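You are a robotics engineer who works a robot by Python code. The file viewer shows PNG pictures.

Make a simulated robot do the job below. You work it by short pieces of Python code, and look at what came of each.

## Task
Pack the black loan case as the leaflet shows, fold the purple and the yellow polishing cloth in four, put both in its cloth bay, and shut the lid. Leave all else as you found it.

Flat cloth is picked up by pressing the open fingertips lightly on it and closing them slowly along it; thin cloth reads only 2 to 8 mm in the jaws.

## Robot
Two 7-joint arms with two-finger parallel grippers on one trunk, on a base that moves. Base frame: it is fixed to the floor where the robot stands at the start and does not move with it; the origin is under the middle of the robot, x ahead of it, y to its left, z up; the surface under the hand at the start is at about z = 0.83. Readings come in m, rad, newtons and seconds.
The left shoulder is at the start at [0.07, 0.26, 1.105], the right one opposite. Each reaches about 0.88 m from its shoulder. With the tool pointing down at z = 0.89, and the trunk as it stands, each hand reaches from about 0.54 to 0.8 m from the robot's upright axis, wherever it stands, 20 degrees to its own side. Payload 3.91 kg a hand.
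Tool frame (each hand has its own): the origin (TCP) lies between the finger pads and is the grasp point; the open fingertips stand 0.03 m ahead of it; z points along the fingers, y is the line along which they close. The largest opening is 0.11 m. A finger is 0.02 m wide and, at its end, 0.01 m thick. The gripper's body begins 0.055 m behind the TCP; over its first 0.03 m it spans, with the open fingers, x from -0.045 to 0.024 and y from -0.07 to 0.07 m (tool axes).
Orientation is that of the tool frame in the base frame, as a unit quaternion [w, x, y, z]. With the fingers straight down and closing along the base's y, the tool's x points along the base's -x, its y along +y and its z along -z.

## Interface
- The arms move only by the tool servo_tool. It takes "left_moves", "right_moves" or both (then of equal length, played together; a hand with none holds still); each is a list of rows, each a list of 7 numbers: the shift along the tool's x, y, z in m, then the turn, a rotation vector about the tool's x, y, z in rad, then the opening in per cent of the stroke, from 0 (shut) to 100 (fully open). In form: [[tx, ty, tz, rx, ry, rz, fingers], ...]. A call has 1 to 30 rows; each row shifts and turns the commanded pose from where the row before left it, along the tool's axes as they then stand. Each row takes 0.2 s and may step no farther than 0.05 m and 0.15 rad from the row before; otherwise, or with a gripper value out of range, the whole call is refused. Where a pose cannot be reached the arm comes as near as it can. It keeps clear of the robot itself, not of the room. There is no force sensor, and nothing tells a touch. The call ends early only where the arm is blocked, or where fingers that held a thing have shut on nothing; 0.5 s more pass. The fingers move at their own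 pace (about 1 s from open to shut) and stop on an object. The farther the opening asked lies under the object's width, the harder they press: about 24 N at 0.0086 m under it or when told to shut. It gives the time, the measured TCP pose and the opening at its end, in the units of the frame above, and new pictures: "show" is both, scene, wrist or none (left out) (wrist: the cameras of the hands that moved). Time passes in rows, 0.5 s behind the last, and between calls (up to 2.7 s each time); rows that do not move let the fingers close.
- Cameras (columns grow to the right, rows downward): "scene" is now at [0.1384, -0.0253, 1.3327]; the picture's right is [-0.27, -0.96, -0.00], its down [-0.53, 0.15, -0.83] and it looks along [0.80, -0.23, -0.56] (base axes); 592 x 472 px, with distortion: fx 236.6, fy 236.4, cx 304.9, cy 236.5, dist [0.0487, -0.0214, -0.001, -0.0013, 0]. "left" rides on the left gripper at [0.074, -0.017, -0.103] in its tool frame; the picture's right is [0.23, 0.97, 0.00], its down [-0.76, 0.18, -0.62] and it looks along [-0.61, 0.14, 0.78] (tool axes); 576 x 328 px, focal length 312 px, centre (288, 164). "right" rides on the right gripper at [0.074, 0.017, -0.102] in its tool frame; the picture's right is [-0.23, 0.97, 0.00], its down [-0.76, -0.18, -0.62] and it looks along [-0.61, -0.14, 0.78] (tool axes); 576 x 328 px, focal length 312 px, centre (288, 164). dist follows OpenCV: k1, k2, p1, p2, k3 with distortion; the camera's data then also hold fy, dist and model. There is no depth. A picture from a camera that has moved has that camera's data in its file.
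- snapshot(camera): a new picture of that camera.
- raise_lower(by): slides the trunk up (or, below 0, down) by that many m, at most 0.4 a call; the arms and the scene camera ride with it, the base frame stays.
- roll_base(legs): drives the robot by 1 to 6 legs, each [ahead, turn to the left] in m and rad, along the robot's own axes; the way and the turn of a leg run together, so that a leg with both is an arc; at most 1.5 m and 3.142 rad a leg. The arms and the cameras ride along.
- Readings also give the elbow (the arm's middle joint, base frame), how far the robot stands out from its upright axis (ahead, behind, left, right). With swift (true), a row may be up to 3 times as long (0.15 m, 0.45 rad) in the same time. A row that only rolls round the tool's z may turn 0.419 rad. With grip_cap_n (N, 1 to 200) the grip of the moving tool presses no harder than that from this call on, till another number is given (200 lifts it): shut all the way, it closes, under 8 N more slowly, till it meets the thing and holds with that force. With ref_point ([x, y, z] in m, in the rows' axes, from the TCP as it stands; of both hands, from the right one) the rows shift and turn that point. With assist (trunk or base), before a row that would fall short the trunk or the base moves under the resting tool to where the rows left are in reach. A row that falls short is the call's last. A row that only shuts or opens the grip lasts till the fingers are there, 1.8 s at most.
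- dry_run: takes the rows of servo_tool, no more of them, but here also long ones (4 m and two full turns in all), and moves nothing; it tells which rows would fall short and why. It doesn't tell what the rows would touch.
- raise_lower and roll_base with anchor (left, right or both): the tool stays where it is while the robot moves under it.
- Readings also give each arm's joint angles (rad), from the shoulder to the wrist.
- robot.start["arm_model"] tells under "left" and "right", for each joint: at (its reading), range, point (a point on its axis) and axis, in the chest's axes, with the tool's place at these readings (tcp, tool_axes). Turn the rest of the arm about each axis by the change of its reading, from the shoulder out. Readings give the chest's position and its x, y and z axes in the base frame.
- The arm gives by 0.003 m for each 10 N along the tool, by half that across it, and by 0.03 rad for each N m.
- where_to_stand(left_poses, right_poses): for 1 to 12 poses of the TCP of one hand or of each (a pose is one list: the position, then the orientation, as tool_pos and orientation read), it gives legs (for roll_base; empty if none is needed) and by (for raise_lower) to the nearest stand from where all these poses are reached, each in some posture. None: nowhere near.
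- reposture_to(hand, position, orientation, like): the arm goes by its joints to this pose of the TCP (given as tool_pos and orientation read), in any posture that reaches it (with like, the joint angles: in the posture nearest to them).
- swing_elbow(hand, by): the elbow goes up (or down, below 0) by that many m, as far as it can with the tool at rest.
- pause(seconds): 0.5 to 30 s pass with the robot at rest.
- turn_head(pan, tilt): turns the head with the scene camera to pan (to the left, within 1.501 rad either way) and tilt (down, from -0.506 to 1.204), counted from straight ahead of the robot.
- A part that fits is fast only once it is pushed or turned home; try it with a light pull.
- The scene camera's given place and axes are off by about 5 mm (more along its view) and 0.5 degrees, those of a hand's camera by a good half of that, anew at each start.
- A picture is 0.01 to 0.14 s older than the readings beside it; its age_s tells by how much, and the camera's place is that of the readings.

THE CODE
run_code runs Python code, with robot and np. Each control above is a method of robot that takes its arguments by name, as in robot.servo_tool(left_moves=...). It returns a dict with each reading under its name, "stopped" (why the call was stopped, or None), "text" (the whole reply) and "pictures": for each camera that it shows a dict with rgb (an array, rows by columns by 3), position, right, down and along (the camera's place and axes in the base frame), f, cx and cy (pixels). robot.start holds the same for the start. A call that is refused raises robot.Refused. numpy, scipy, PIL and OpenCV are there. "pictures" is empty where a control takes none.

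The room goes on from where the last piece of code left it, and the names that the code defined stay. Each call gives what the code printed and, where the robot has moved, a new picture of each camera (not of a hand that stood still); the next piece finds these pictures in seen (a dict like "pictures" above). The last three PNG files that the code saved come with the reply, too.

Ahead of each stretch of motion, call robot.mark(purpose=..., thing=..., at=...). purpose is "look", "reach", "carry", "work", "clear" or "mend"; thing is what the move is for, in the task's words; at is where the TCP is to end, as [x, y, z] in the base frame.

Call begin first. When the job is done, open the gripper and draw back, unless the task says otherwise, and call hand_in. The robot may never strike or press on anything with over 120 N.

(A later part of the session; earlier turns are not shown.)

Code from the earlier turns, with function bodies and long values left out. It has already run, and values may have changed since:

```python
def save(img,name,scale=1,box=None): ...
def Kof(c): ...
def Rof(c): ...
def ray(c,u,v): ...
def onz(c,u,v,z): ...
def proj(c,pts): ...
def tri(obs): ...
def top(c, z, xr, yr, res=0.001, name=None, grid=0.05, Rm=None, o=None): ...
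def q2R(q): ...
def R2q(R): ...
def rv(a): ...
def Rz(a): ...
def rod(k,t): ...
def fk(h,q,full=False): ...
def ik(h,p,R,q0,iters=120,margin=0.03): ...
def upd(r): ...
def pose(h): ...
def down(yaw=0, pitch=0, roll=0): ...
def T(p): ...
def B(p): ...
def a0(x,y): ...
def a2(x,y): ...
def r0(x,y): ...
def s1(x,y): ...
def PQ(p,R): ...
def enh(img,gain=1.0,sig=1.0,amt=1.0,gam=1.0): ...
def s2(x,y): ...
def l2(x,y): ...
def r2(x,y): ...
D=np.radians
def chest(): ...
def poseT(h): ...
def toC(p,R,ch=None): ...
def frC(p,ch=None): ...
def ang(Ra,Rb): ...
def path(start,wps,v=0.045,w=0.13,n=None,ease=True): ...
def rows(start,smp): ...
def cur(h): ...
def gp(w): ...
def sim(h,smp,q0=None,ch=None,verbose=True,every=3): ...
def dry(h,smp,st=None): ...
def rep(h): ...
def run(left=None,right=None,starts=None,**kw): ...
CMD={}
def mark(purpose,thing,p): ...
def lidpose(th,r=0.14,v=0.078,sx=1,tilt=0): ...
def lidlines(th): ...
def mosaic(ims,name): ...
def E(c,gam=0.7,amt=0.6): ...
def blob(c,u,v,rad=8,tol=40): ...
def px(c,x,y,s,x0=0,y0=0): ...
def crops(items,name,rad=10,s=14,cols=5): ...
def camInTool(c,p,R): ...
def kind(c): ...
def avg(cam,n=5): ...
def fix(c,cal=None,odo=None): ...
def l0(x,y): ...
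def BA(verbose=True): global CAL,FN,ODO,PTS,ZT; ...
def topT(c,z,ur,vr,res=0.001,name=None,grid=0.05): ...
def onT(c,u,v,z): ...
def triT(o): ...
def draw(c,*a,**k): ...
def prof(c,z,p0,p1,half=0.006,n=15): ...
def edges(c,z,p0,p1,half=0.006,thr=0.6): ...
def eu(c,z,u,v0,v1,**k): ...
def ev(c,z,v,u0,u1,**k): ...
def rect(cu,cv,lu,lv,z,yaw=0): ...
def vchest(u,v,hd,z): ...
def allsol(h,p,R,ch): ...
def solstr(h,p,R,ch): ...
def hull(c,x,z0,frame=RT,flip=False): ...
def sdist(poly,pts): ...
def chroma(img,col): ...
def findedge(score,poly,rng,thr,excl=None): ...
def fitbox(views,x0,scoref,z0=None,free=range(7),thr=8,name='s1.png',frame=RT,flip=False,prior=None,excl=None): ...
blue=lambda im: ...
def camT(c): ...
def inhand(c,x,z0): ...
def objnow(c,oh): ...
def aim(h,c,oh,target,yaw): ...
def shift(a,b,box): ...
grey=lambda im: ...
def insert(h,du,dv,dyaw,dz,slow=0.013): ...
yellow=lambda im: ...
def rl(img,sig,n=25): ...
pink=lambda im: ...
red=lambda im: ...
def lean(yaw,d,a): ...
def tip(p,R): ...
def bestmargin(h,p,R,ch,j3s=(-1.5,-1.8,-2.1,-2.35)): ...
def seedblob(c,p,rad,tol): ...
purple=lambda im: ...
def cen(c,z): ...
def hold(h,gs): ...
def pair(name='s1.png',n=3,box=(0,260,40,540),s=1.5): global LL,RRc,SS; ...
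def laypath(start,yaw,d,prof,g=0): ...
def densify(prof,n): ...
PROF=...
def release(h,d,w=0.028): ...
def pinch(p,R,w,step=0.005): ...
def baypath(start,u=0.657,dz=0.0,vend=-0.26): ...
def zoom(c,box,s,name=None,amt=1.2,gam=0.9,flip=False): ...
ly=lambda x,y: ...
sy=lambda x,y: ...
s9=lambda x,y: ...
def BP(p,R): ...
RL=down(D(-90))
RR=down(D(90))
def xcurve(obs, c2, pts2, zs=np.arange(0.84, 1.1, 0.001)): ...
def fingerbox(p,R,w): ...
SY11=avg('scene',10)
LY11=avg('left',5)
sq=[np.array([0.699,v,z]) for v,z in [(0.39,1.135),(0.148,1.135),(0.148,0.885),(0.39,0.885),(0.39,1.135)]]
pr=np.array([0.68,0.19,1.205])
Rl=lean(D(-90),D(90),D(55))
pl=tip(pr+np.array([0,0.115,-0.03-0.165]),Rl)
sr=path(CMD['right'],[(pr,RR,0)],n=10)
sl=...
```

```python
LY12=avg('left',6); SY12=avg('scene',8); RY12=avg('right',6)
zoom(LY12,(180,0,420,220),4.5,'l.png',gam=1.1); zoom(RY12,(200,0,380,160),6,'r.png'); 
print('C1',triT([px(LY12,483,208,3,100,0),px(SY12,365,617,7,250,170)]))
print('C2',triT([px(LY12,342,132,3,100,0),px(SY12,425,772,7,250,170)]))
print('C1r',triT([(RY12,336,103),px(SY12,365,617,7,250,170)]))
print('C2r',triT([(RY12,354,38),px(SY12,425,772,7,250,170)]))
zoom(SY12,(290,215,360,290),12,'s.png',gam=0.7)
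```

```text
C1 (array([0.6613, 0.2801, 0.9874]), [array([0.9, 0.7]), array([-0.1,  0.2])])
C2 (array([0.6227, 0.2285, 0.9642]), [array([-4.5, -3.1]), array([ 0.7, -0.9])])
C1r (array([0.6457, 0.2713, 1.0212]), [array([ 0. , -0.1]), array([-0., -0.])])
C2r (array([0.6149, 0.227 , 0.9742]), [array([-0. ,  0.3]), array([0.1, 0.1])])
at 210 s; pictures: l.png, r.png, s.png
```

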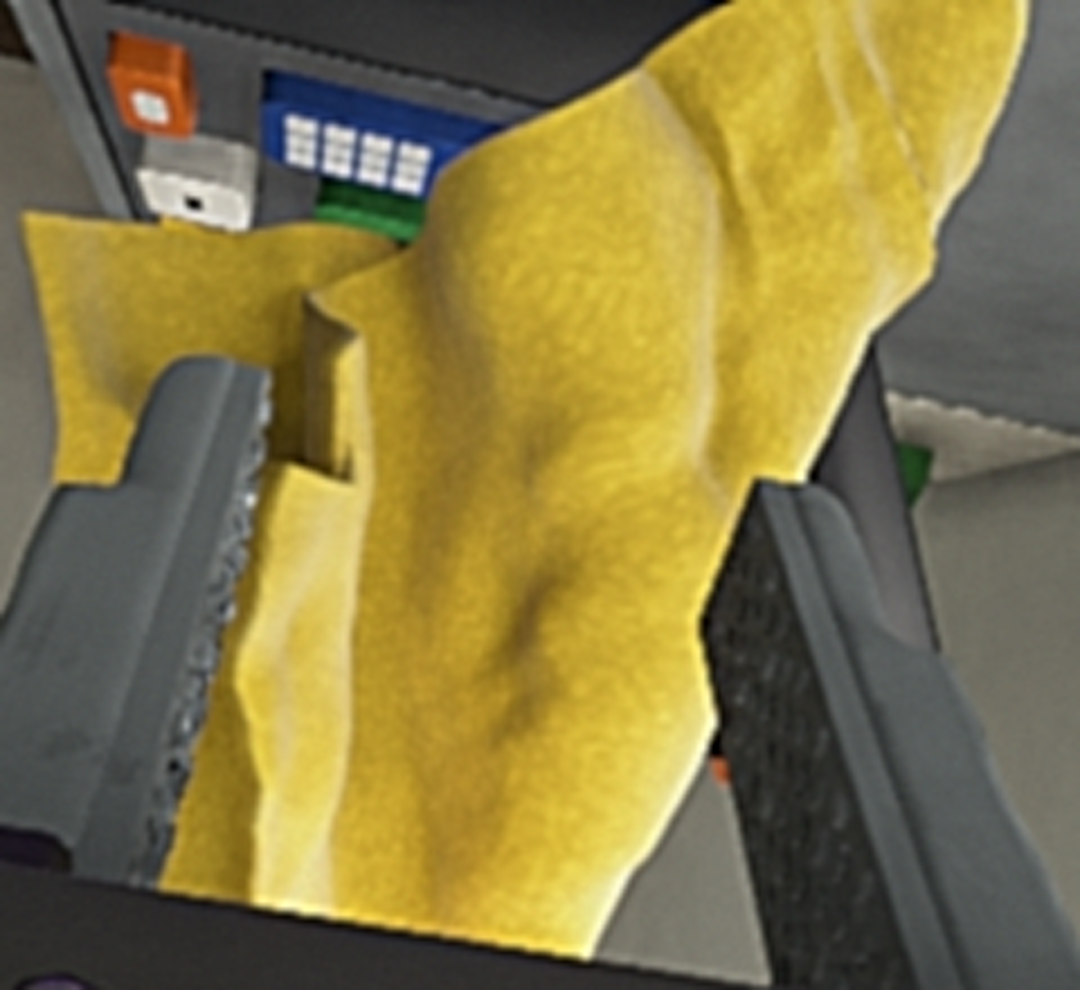

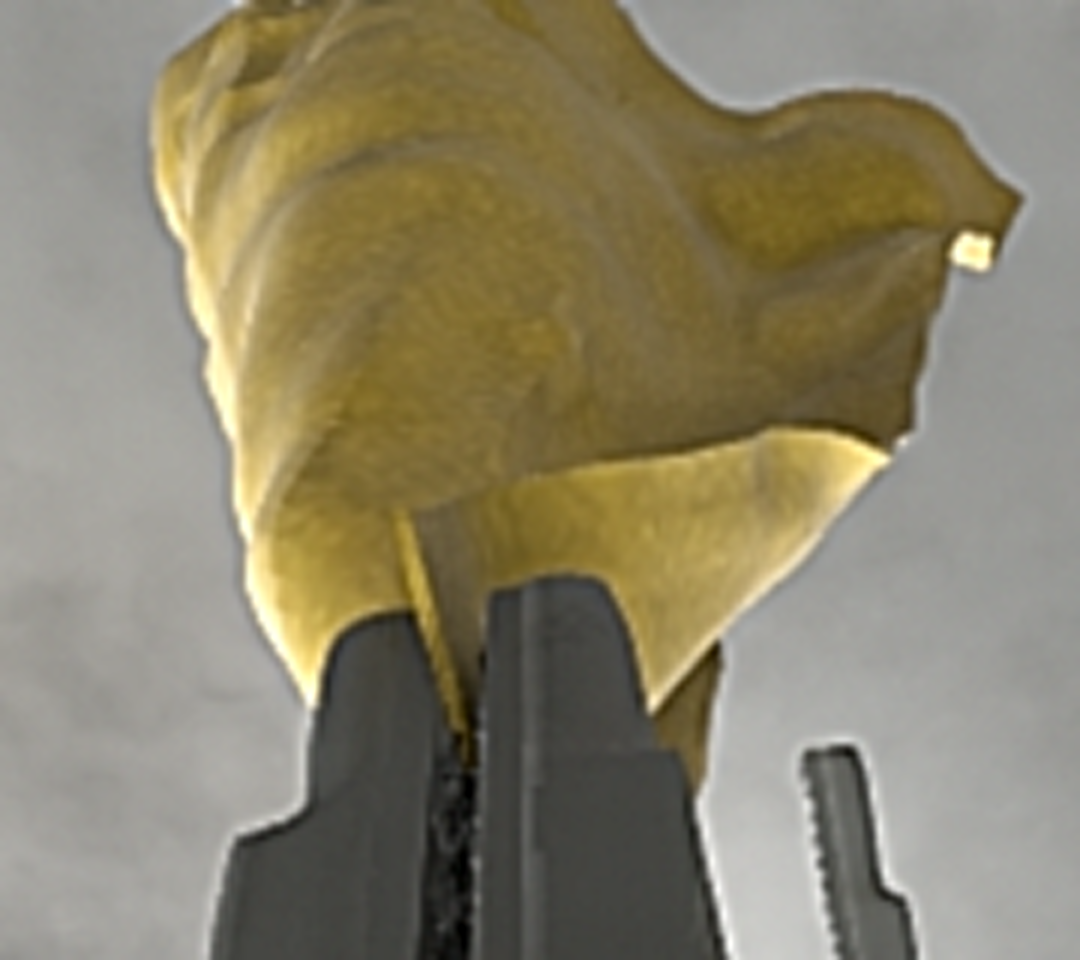

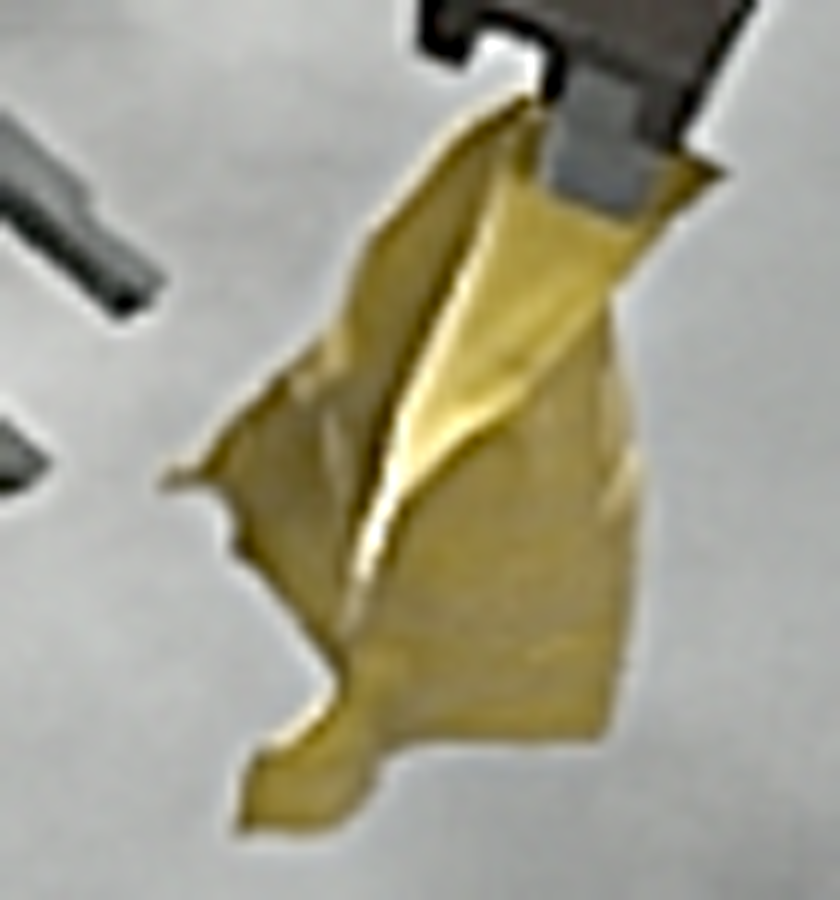

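```python
LY12=avg('left',6); SY12=avg('scene',8); RY12=avg('right',6); Lb=avg('left',3)
print(np.abs(Lb['rgb'].astype(float)-LY12['rgb']).mean())
zoom(LY12,(180,0,420,220),4.5,'l.png',gam=1.1); zoom(RY12,(200,0,380,160),6,'r.png'); zoom(SY12,(290,215,360,290),12,'s.png',gam=0.7)
```

```text
1.5652911867660344
at 213 s; pictures: l.png, r.png, s.png
```

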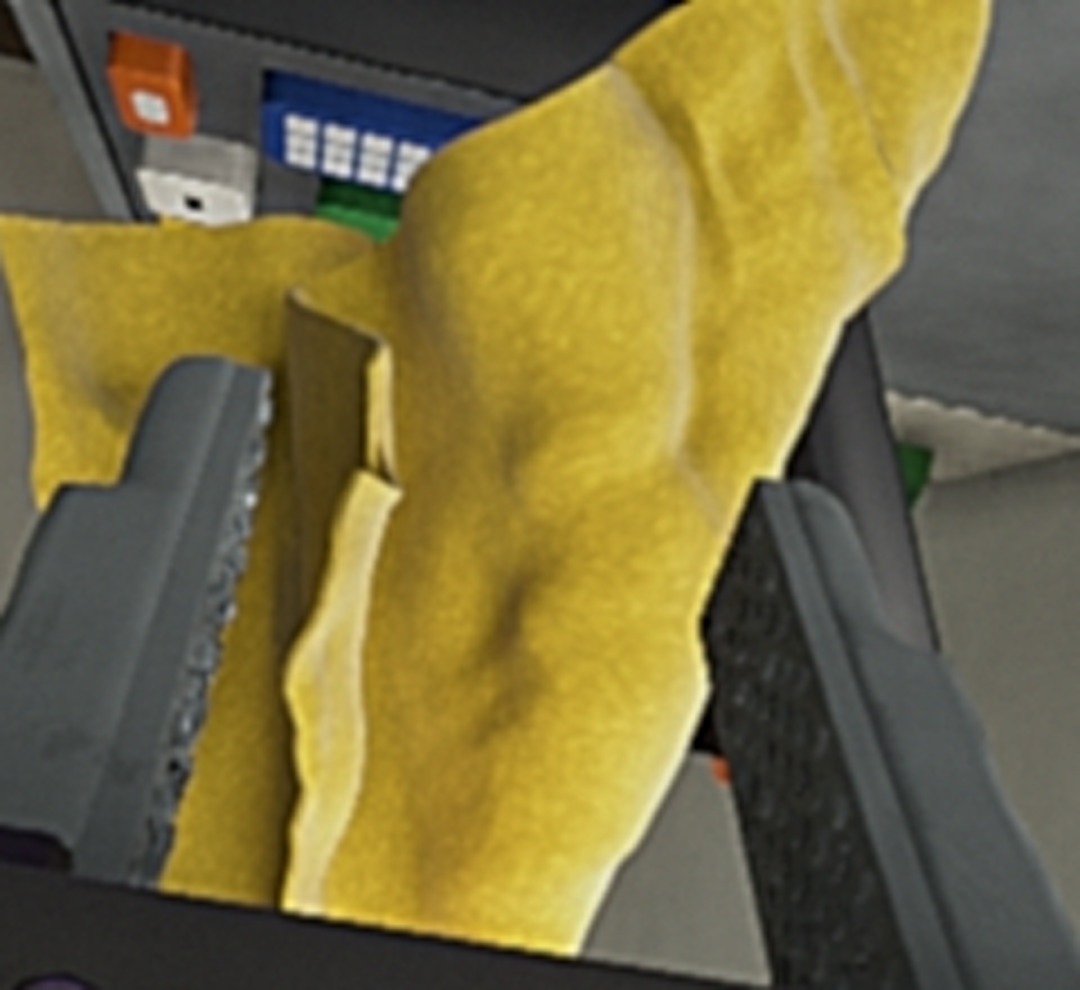

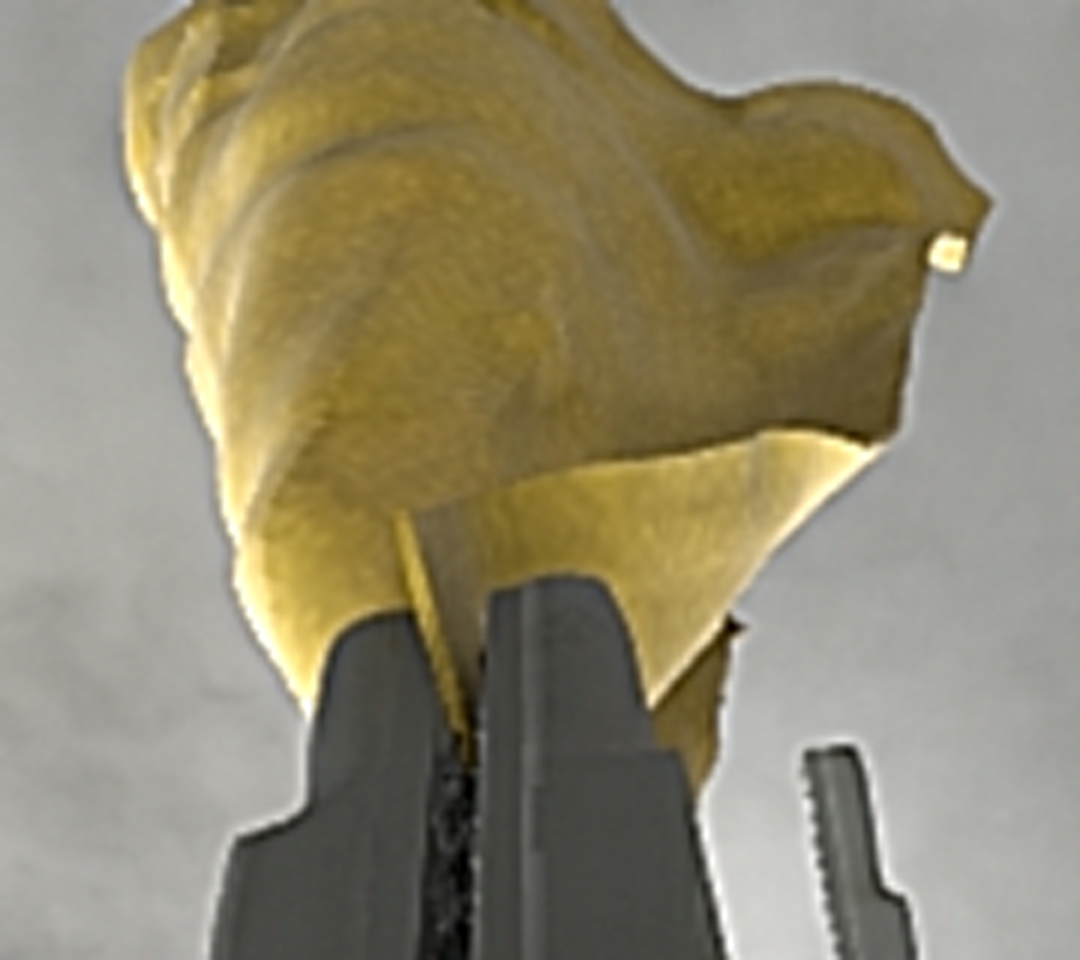

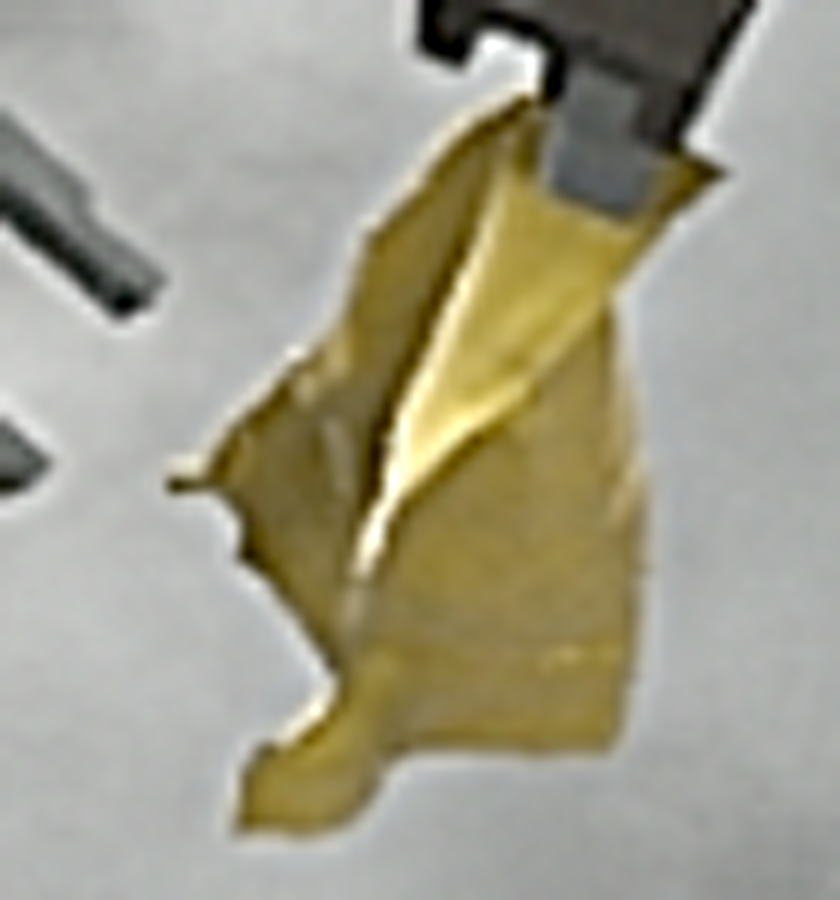

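```python
pl,Rl,_=CMD['left']
for n,o in [('tip',[px(LY12,360,474,4.5,180,0),px(SY12,167,485,12,290,215)]),('tip2',[px(LY12,400,493,4.5,180,0),px(SY12,185,460,12,290,215)]),('k1',[px(LY12,383,343,4.5,180,0),px(SY12,235,510,12,290,215)]),('fold',[px(LY12,292,292,4.5,180,0),px(RY12,745,627,6,200,0),px(SY12,240,555,12,290,215)]),('up',[px(LY12,288,680,4.5,180,0),px(SY12,290,372,12,290,215)]),('C2',[px(LY12,0,215,4.5,180,0),px(RY12,995,203,6,200,0),px(SY12,235,832,12,290,215)])]:
    X,e=triT(o); print(n,X,np.round(e,1).tolist(),'tool',(X-pl)@Rl, 'dist',np.linalg.norm(X-(pr-[0,0,0.03])).round(3))
```

```text
tip [0.6637 0.275  1.0059] [[-0.1, -0.1], [0.0, -0.0]] tool [-0.0139 -0.0163  0.0569] dist 0.19
tip2 [0.67   0.2738 1.0076] [[1.3, 1.0], [-0.1, 0.3]] tool [-0.0159 -0.01    0.057 ] dist 0.187
k1 [0.6683 0.2609 0.9886] [[6.4, 5.1], [-0.8, 1.4]] tool [-0.0078 -0.0117  0.0784] dist 0.2
fold [0.6572 0.2689 0.9909] [[8.3, 13.7], [-1.7, -13.8], [-5.3, -0.9]] tool [-0.005  -0.0228  0.0706] dist 0.202
up [0.6712 0.2522 1.0409] [[16.2, 13.6], [-1.9, 4.5]] tool [-0.0556 -0.0088  0.0555] dist 0.148
C2 [0.603  0.2252 0.9725] [[-0.5, 0.1], [-0.4, -0.2], [-0.1, -0.0]] tool [-0.0151 -0.077   0.1169] dist 0.219
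at 213 s; pictures: none, as the robot has not moved
```

```python
bot=[np.array([290+x/12,215+y/12]) for x,y in [(167,485),(210,485),(235,510),(240,555),(290,620),(340,680),(400,740)]]
def xcurve(obs,c2,pts2):
    c,u,v=obs; o,Rc=camT(c); d=T(o*0+ray(c,u,v)) if False else None
    p=onT(c,u,v,o[2]-0.01); d=(p-o)/np.linalg.norm(p-o)
    Q=np.vstack([np.linspace(a,b,30) for a,b in zip(pts2[:-1],pts2[1:])]); best=None
    for t in np.arange(0.1,0.6,0.001):
        X=o+t*d; q=np.array(proj(c2,B(X))).ravel()[:2]; e=np.min(np.linalg.norm(Q-q,axis=1))
        if best is None or e<best[0]: best=(e,X)
    return best
for a in [(383,343),(292,292),(390,245)]:
    e,X=xcurve(px(LY12,*a,4.5,180,0),SY12,bot); print(a,round(e,2),X,(X-pl)@Rl)
print(np.array(proj(RY12,B([0.6637,0.275,1.0059]))).ravel(), (200+745/6,627/6))
g=pl+Rl@np.array([-0.021,-0.012,0.052])
draw(LY12,fingerbox(g,Rl,0.03),'l.png',4.5,(180,0,420,220)); draw(SY12,fingerbox(g,Rl,0.03),'s.png',12,(290,215,360,290))
```

```text
(383, 343) 0.07 [0.6641 0.253  0.9848] [-0.0091 -0.0159  0.087 ]
(292, 292) 0.05 [0.6486 0.2161 0.9721] [-0.02   -0.0314  0.1245]
(390, 245) 0.11 [0.6627 0.2406 0.9678] [-0.0024 -0.0173  0.1069]
[321.1631 102.1762] (324.1666666666667, 104.5)
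at 213 s; pictures: l.png, s.png
```

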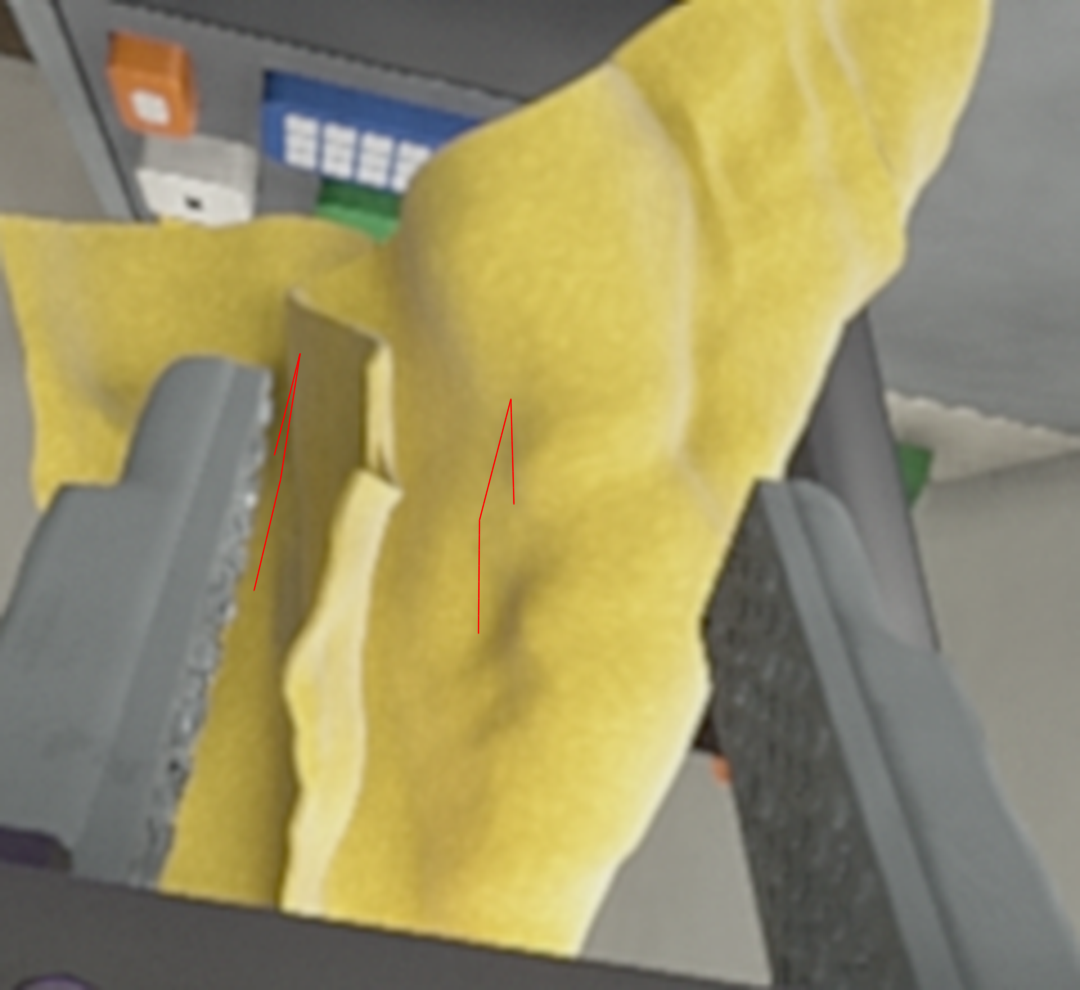

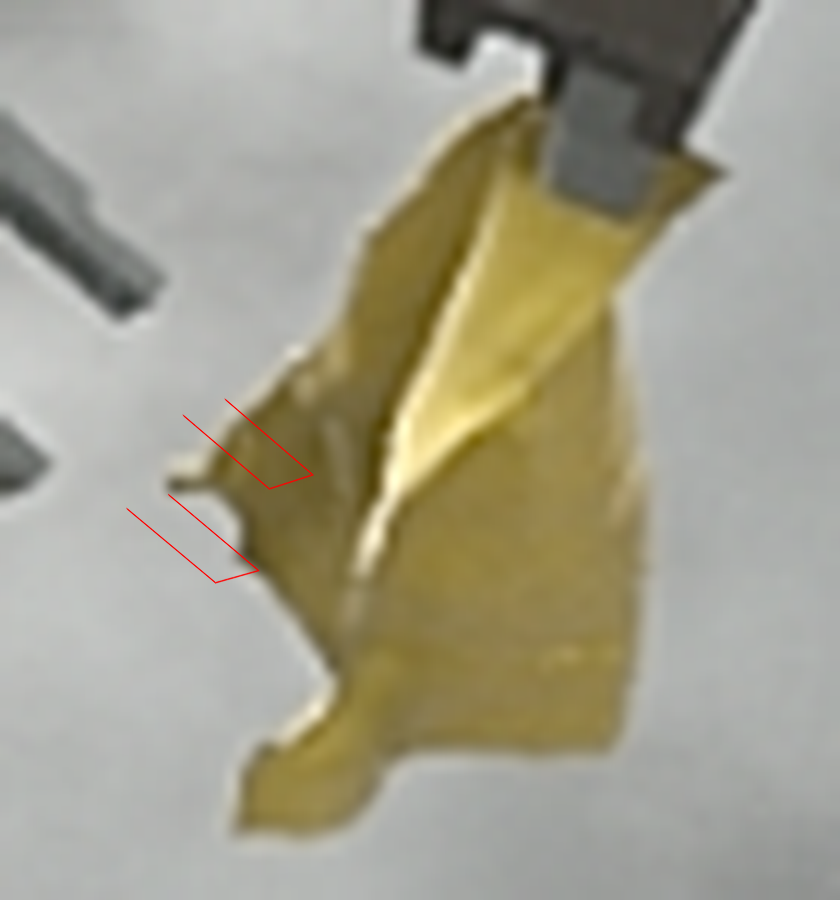

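```python
rep('left'); rep('right')
print(CMD['left'][0],CMD['right'][0])
LY13=avg('left',4); SY13=avg('scene',6)
g=pl+Rl@np.array([-0.021,-0.015,0.055])
draw(LY13,fingerbox(g,Rl,0.044),'l.png',4,(180,0,420,220)); draw(SY13,fingerbox(g,Rl,0.044),'s.png',10,(290,215,360,290))
```

```text
left p [0.6779 0.3306 1.0265] z [-0.003 -0.82  -0.572] x [ 0.001  0.572 -0.82 ] w 0.0496 q [1.267, 0.37, -1.803, 1.232, -0.73, 0.723, 0.52] elb [0.451 0.574 1.303]
right p [0.6796 0.1887 1.2051] z [ 0.002 -0.001 -1.   ] x [ 0.002 -1.     0.001] w 0.0019 q [1.943, 0.194, -1.892, 2.002, -1.197, 0.229, 2.265] elb [ 0.766 -0.02   1.546]
[0.68   0.3296 1.0272] [0.68  0.19  1.205]
at 214 s; pictures: l.png, s.png
```

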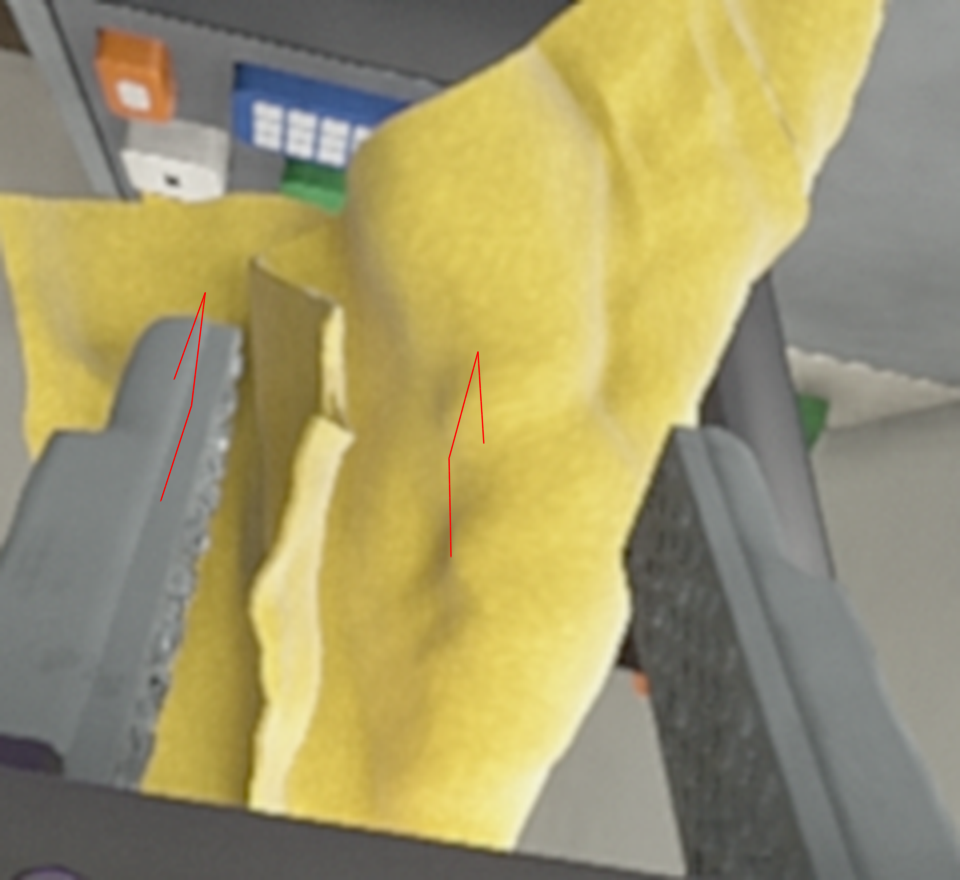

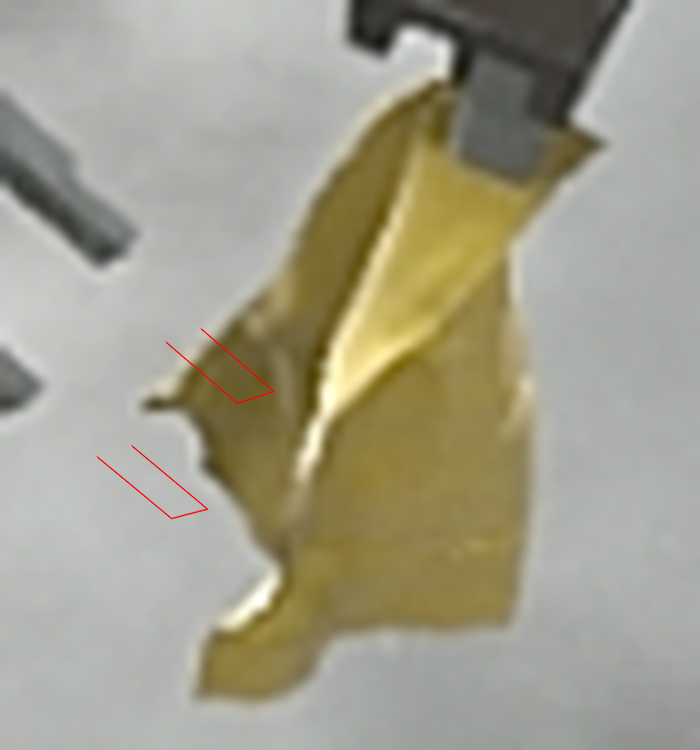

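```python
g=pl+Rl@np.array([-0.021,-0.014,0.053])
mark('reach','yellow polishing cloth',g)
sl=path(CMD['left'],[(pl+Rl@np.array([-0.019,-0.013,0.022]),Rl,gp(0.036)),(g,Rl,gp(0.032))],v=0.018)
sl+=[(g,Rl,gp(w)) for w in (0.02,0.008,0,0,0)]
run(left=sl,starts={'left':CMD['left']})
LY14=avg('left',3); zoom(LY14,(180,0,420,220),4,'l.png',gam=1.1)
```

```text
left p [0.6645 0.275  1.0139] z [-0.003 -0.82  -0.573] x [-0.001  0.573 -0.82 ] w 0.0019 q [1.199, 0.342, -1.752, 1.34, -0.702, 0.571, 0.585] elb [0.451 0.563 1.28 ]
   err mm [-1.5  0.9 -0.1] deg 0.17
t 216.3 chest z 1.4185
at 216 s; pictures: scene, left, l.png
```

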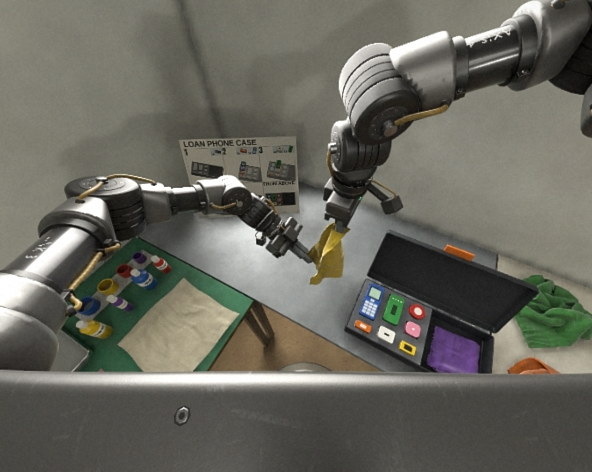

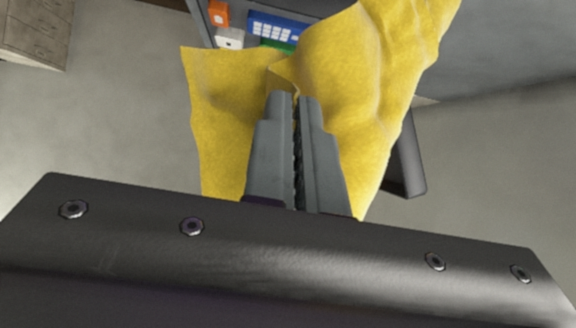

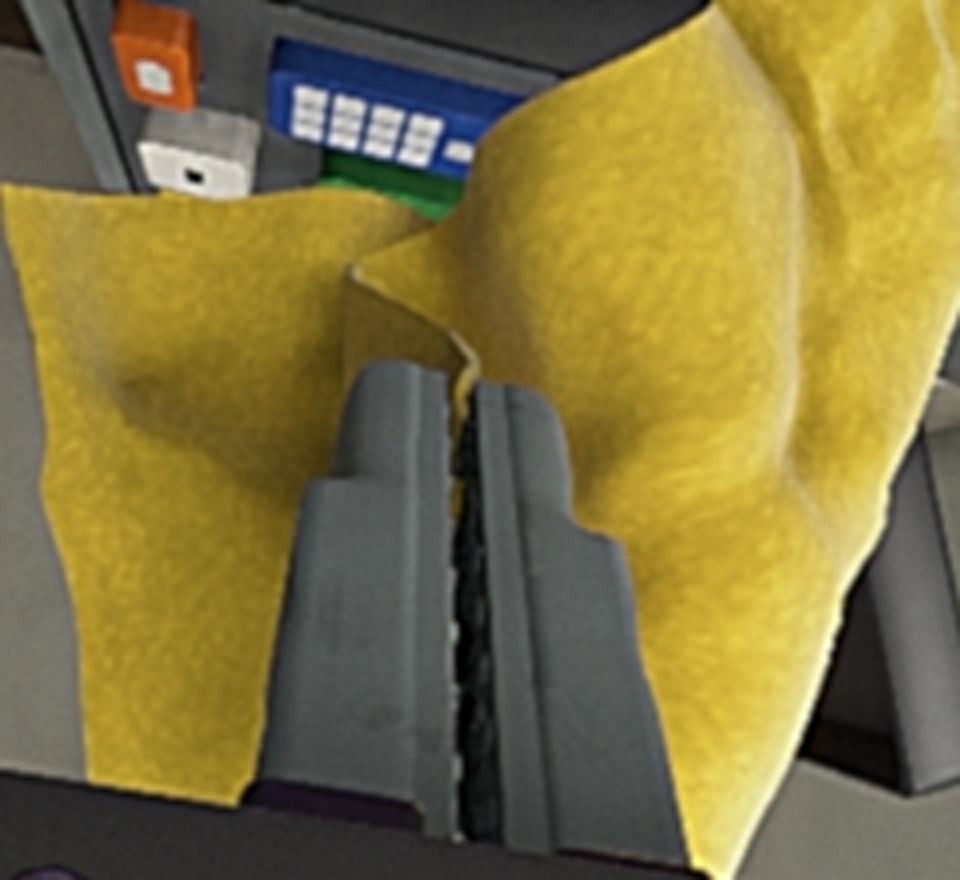

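```python
Rl0=lean(D(-90),np.pi,D(8)); Rr0=lean(D(90),np.pi,D(8))
pl0=tip(np.array([0.80,0.381,1.095]),Rl0); pr0=tip(np.array([0.80,0.169,1.095]),Rr0)
mark('work','yellow polishing cloth',pl0)
sl=path(CMD['left'],[(pl0,Rl0,0)],n=12); sr=path(CMD['right'],[(pr0,Rr0,0)],n=12)
dl,dr=dry('left',sl),dry('right',sr); print(dl,dr); sim('left',sl,every=6)
print([round(float(np.linalg.norm(a[0]+0.03*a[1][:,2]-b[0]-0.03*b[1][:,2])),3) for a,b in zip(sl,sr)])
if 'every row' in dl and 'every row' in dr:
    run(left=sl,right=sr,starts=dict(CMD))
    SY15=avg('scene',6)
    sq=[np.array([0.80,v,z]) for v,z in [(0.40,1.12),(0.15,1.12),(0.15,0.87),(0.40,0.87),(0.40,1.12)]]
    draw(SY15,[sq],'s.png',8,(250,170,380,280))
```

```text
every row is in reach every row is in reach
0 [0.672 0.279 1.02 ] [ 1.23  0.33 -1.76  1.35 -0.72  0.54  0.6 ] e0.000 elb [0.46 0.56 1.29]
6 [0.743 0.338 1.08 ] [ 1.54  0.19 -1.87  1.3  -0.95  0.3   0.71] e0.000 elb [0.51 0.53 1.4 ]
11 [0.796 0.381 1.125] [ 1.69 -0.02 -2.01  1.1  -1.11  0.22  0.7 ] e0.000 elb [0.54 0.46 1.45]
[0.183, 0.174, 0.168, 0.164, 0.162, 0.163, 0.167, 0.173, 0.182, 0.193, 0.206, 0.212]
left p [0.7945 0.3815 1.1248] z [ 0.136  0.004 -0.991] x [0.002 1.    0.004] w 0.0019 q [1.71, -0.017, -2.032, 1.114, -1.101, 0.236, 0.714] elb [0.543 0.461 1.455]
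   err mm [-1.3  0.5  0.1] deg 0.30
right p [0.7955 0.1686 1.1247] z [ 0.141 -0.001 -0.99 ] x [ 0.002 -1.     0.001] w 0.0019 q [1.817, 0.262, -2.086, 1.759, -1.14, 0.019, 1.941] elb [ 0.788 -0.04   1.492]
   err mm [-0.4 -0.4 -0. ] deg 0.16
t 219.2 chest z 1.4156
at 219 s; pictures: scene, right, left, s.png
```

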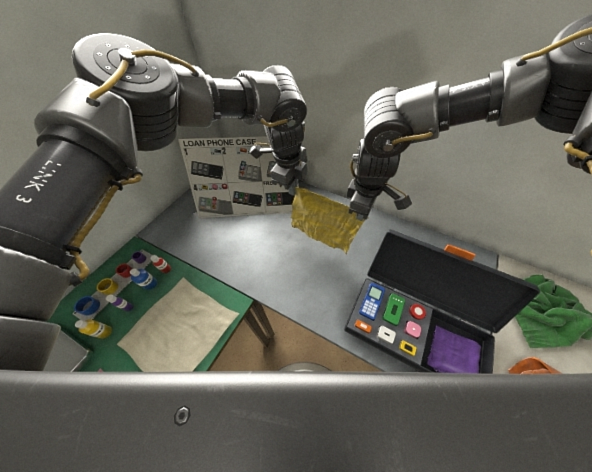

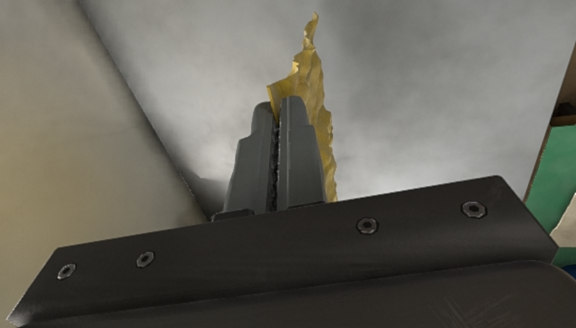

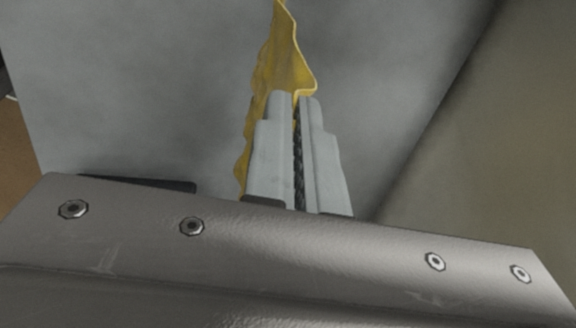

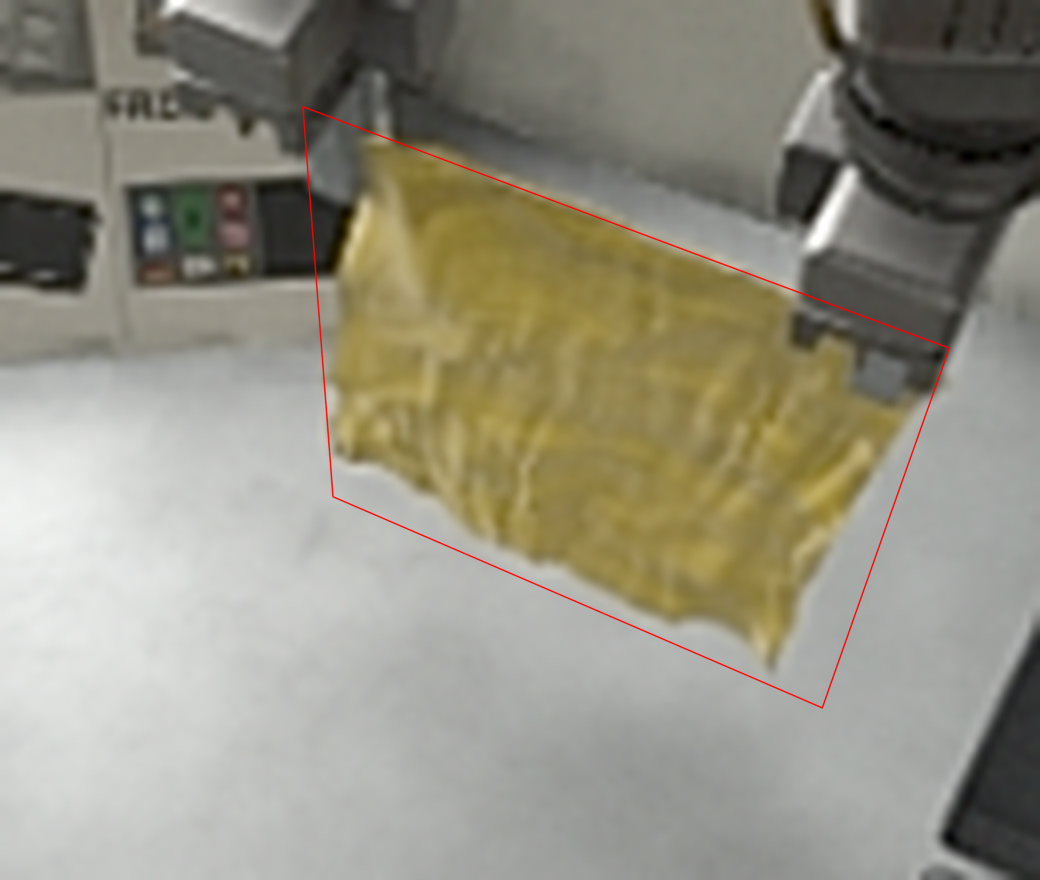

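```python
RY15=avg('right',3); LY15=avg('left',3); SY15=avg('scene',6)
print(triT([(RY15,316,12),px(SY15,772,668,8,250,170)]))
print(triT([(LY15,276,-2),px(SY15,338,452,8,250,170)]))
print(triT([(RY15,267,85),px(SY15,945,385,8,250,170)]))
mosaic([zoom(LY15,(200,0,380,210),3),zoom(RY15,(200,0,380,210),3)],'m.png') if False else None
zoom(RY15,(200,0,380,210),4,'r.png'); zoom(LY15,(200,0,380,210),4,'l.png')
print(np.array(densify(PROF,14)).shape)
```

```text
(array([0.7984, 0.1746, 0.8862]), [array([-0.1,  1.1]), array([0.2, 0.2])])
(array([0.8075, 0.3944, 0.9035]), [array([-3.2, -4.4]), array([ 1.1, -0.5])])
(array([0.7997, 0.1467, 1.1024]), [array([ 0.3, -0.8]), array([-0.1, -0.1])])
(14, 3)
at 221 s; pictures: r.png, l.png
```

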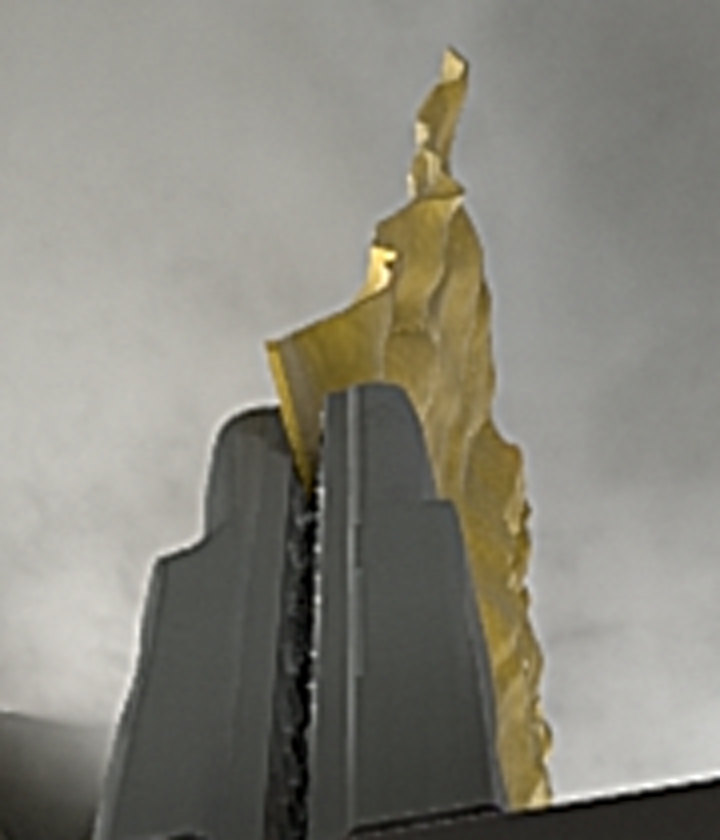

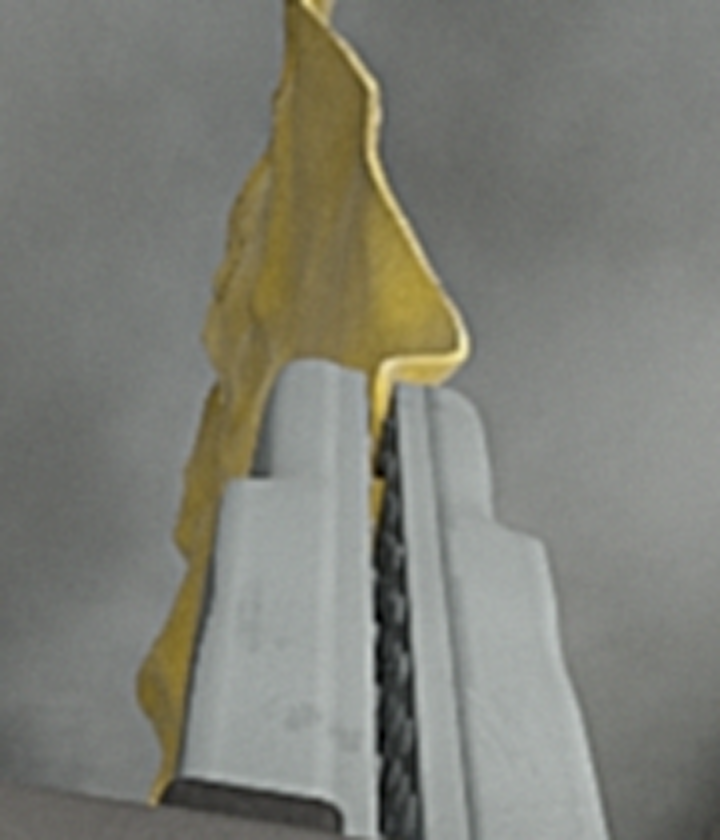

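```python
prof=[(0.797,1.045,8,0.03),(0.775,1.01,9,0.026),(0.725,0.957,12,0.026),(0.675,0.910,16,0.024),(0.63,0.870,20,0.02),(0.598,0.848,22,0.016),(0.578,0.840,24,0.012)]
def lay(h,yaw,v):
    w=[]
    for u,z,a,sp in prof:
        R=lean(D(yaw),np.pi,D(a)); w.append((tip(np.array([u,v,z]),R),R,0,sp))
    s=path(CMD[h],w,n=18); p,R,_=s[-1]
    for du,dz,o in [(0,0,0.012),(-0.004,0.002,0.018),(-0.014,0.003,0.018),(-0.026,0.004,0.018),(-0.036,0.012,0.02),(-0.040,0.035,0.03)]:
        s.append((p+[du,0,dz],R,gp(o)))
    return s
sl=lay('left',-90,0.374); sr=lay('right',90,0.168)
sl+=path(sl[-1],[(np.array([0.66,0.375,0.96]),RL,gp(0.046))],n=6); sr+=path(sr[-1],[(np.array([0.66,0.165,0.96]),RR,gp(0.046))],n=6)
dl,dr=dry('left',sl),dry('right',sr); print(dl,dr,len(sl))
sim('left',sl,every=6); sim('right',sr,every=6)
```

```text
every row is in reach right hand would fall short: row 24 (row 24: the arm would meet the robot's body; short by 0.01 m and 0.0 rad; another posture of the arm reaches the last pose; with assist the robot looks for a place from which the rows are in reach) 30
0 [0.795 0.379 1.109] [ 1.68 -0.02 -2.04  1.1  -1.08  0.22  0.72] e0.000 elb [0.54 0.46 1.44]
6 [0.715 0.374 0.982] [ 1.48  0.14 -2.09  1.44 -0.89 -0.19  0.83] e0.000 elb [0.52 0.51 1.36]
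12 [0.619 0.374 0.898] [ 1.29  0.3  -2.21  1.69 -0.62 -0.61  0.76] e0.000 elb [0.46 0.56 1.3 ]
18 [0.566 0.374 0.867] [ 1.2   0.38 -2.3   1.79 -0.38 -0.79  0.61] e0.000 elb [0.43 0.58 1.26]
24 [0.541 0.374 0.909] [ 1.28  0.41 -2.27  1.96 -0.56 -0.83  0.78] e0.000 elb [0.43 0.59 1.29]
29 [0.66  0.375 0.96 ] [ 1.46  0.12 -2.14  1.44 -0.98 -0.04  0.87] e0.000 elb [0.52 0.51 1.36]
0 [0.795 0.169 1.109] [ 1.79  0.26 -2.1   1.75 -1.12 -0.01  1.93] e0.000 elb [ 0.79 -0.04  1.48]
6 [0.714 0.168 0.982] [ 1.52  0.11 -2.2   1.79 -1.08 -0.36  2.15] e0.000 elb [0.77 0.02 1.38]
12 [0.619 0.168 0.898] [ 1.28 -0.15 -2.32  1.73 -1.21 -0.63  2.48] e0.000 elb [0.7  0.09 1.29]
18 [0.566 0.168 0.867] [ 1.13 -0.3  -2.38  1.64 -1.33 -0.7   2.66] e0.000 elb [0.65 0.12 1.24]
24 [0.541 0.168 0.909] [ 1.21 -0.34 -2.33  1.8  -1.42 -0.63  2.82] e0.000 elb [0.65 0.13 1.27]
29 [0.66  0.165 0.96 ] [ 1.43  0.15 -2.12  1.79 -1.03 -0.25  2.09] e0.000 elb [0.77 0.   1.35]
at 221 s; pictures: scene
```

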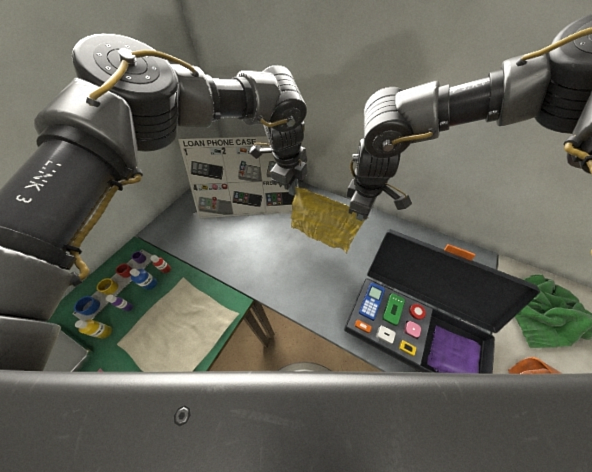

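```python
prof=[(0.80,1.045,8,0.03),(0.782,1.01,9,0.026),(0.735,0.957,11,0.026),(0.686,0.910,14,0.024),(0.641,0.870,17,0.02),(0.609,0.848,19,0.016),(0.589,0.839,20,0.012)]
sl=lay('left',-90,0.374); sr=lay('right',90,0.168)
sl+=path(sl[-1],[(np.array([0.67,0.375,0.96]),RL,gp(0.046))],n=6); sr+=path(sr[-1],[(np.array([0.67,0.165,0.96]),RR,gp(0.046))],n=6)
dl,dr=dry('left',sl),dry('right',sr); print(dl,dr,len(sl))
if 'every row' in dl and 'every row' in dr:
    mark('carry','yellow polishing cloth',sl[17][0])
    run(left=sl,right=sr,starts=dict(CMD))
    pair(); SY16=avg('scene',8); topT(SY16,0.833,(0.5,0.86),(0.08,0.46),0.0005,'t.png')
```

```text
every row is in reach every row is in reach 30
left p [0.669  0.3751 0.9593] z [-0.002  0.001 -1.   ] x [0.004 1.    0.001] w 0.0448 q [1.377, 0.133, -1.993, 1.356, -1.096, -0.094, 0.763] elb [0.512 0.509 1.335]
   err mm [-1.   0.1 -0.7] deg 0.26
right p [0.6695 0.1637 0.9604] z [ 0.006 -0.001 -1.   ] x [ 0.    -1.     0.001] w 0.0448 q [1.401, 0.175, -2.082, 1.763, -1.068, -0.271, 2.037] elb [ 0.777 -0.009  1.342]
   err mm [-0.5 -1.3  0.4] deg 0.36
t 228.5 chest z 1.4205
at 229 s; pictures: scene, right, left, s1.png, t.png
```

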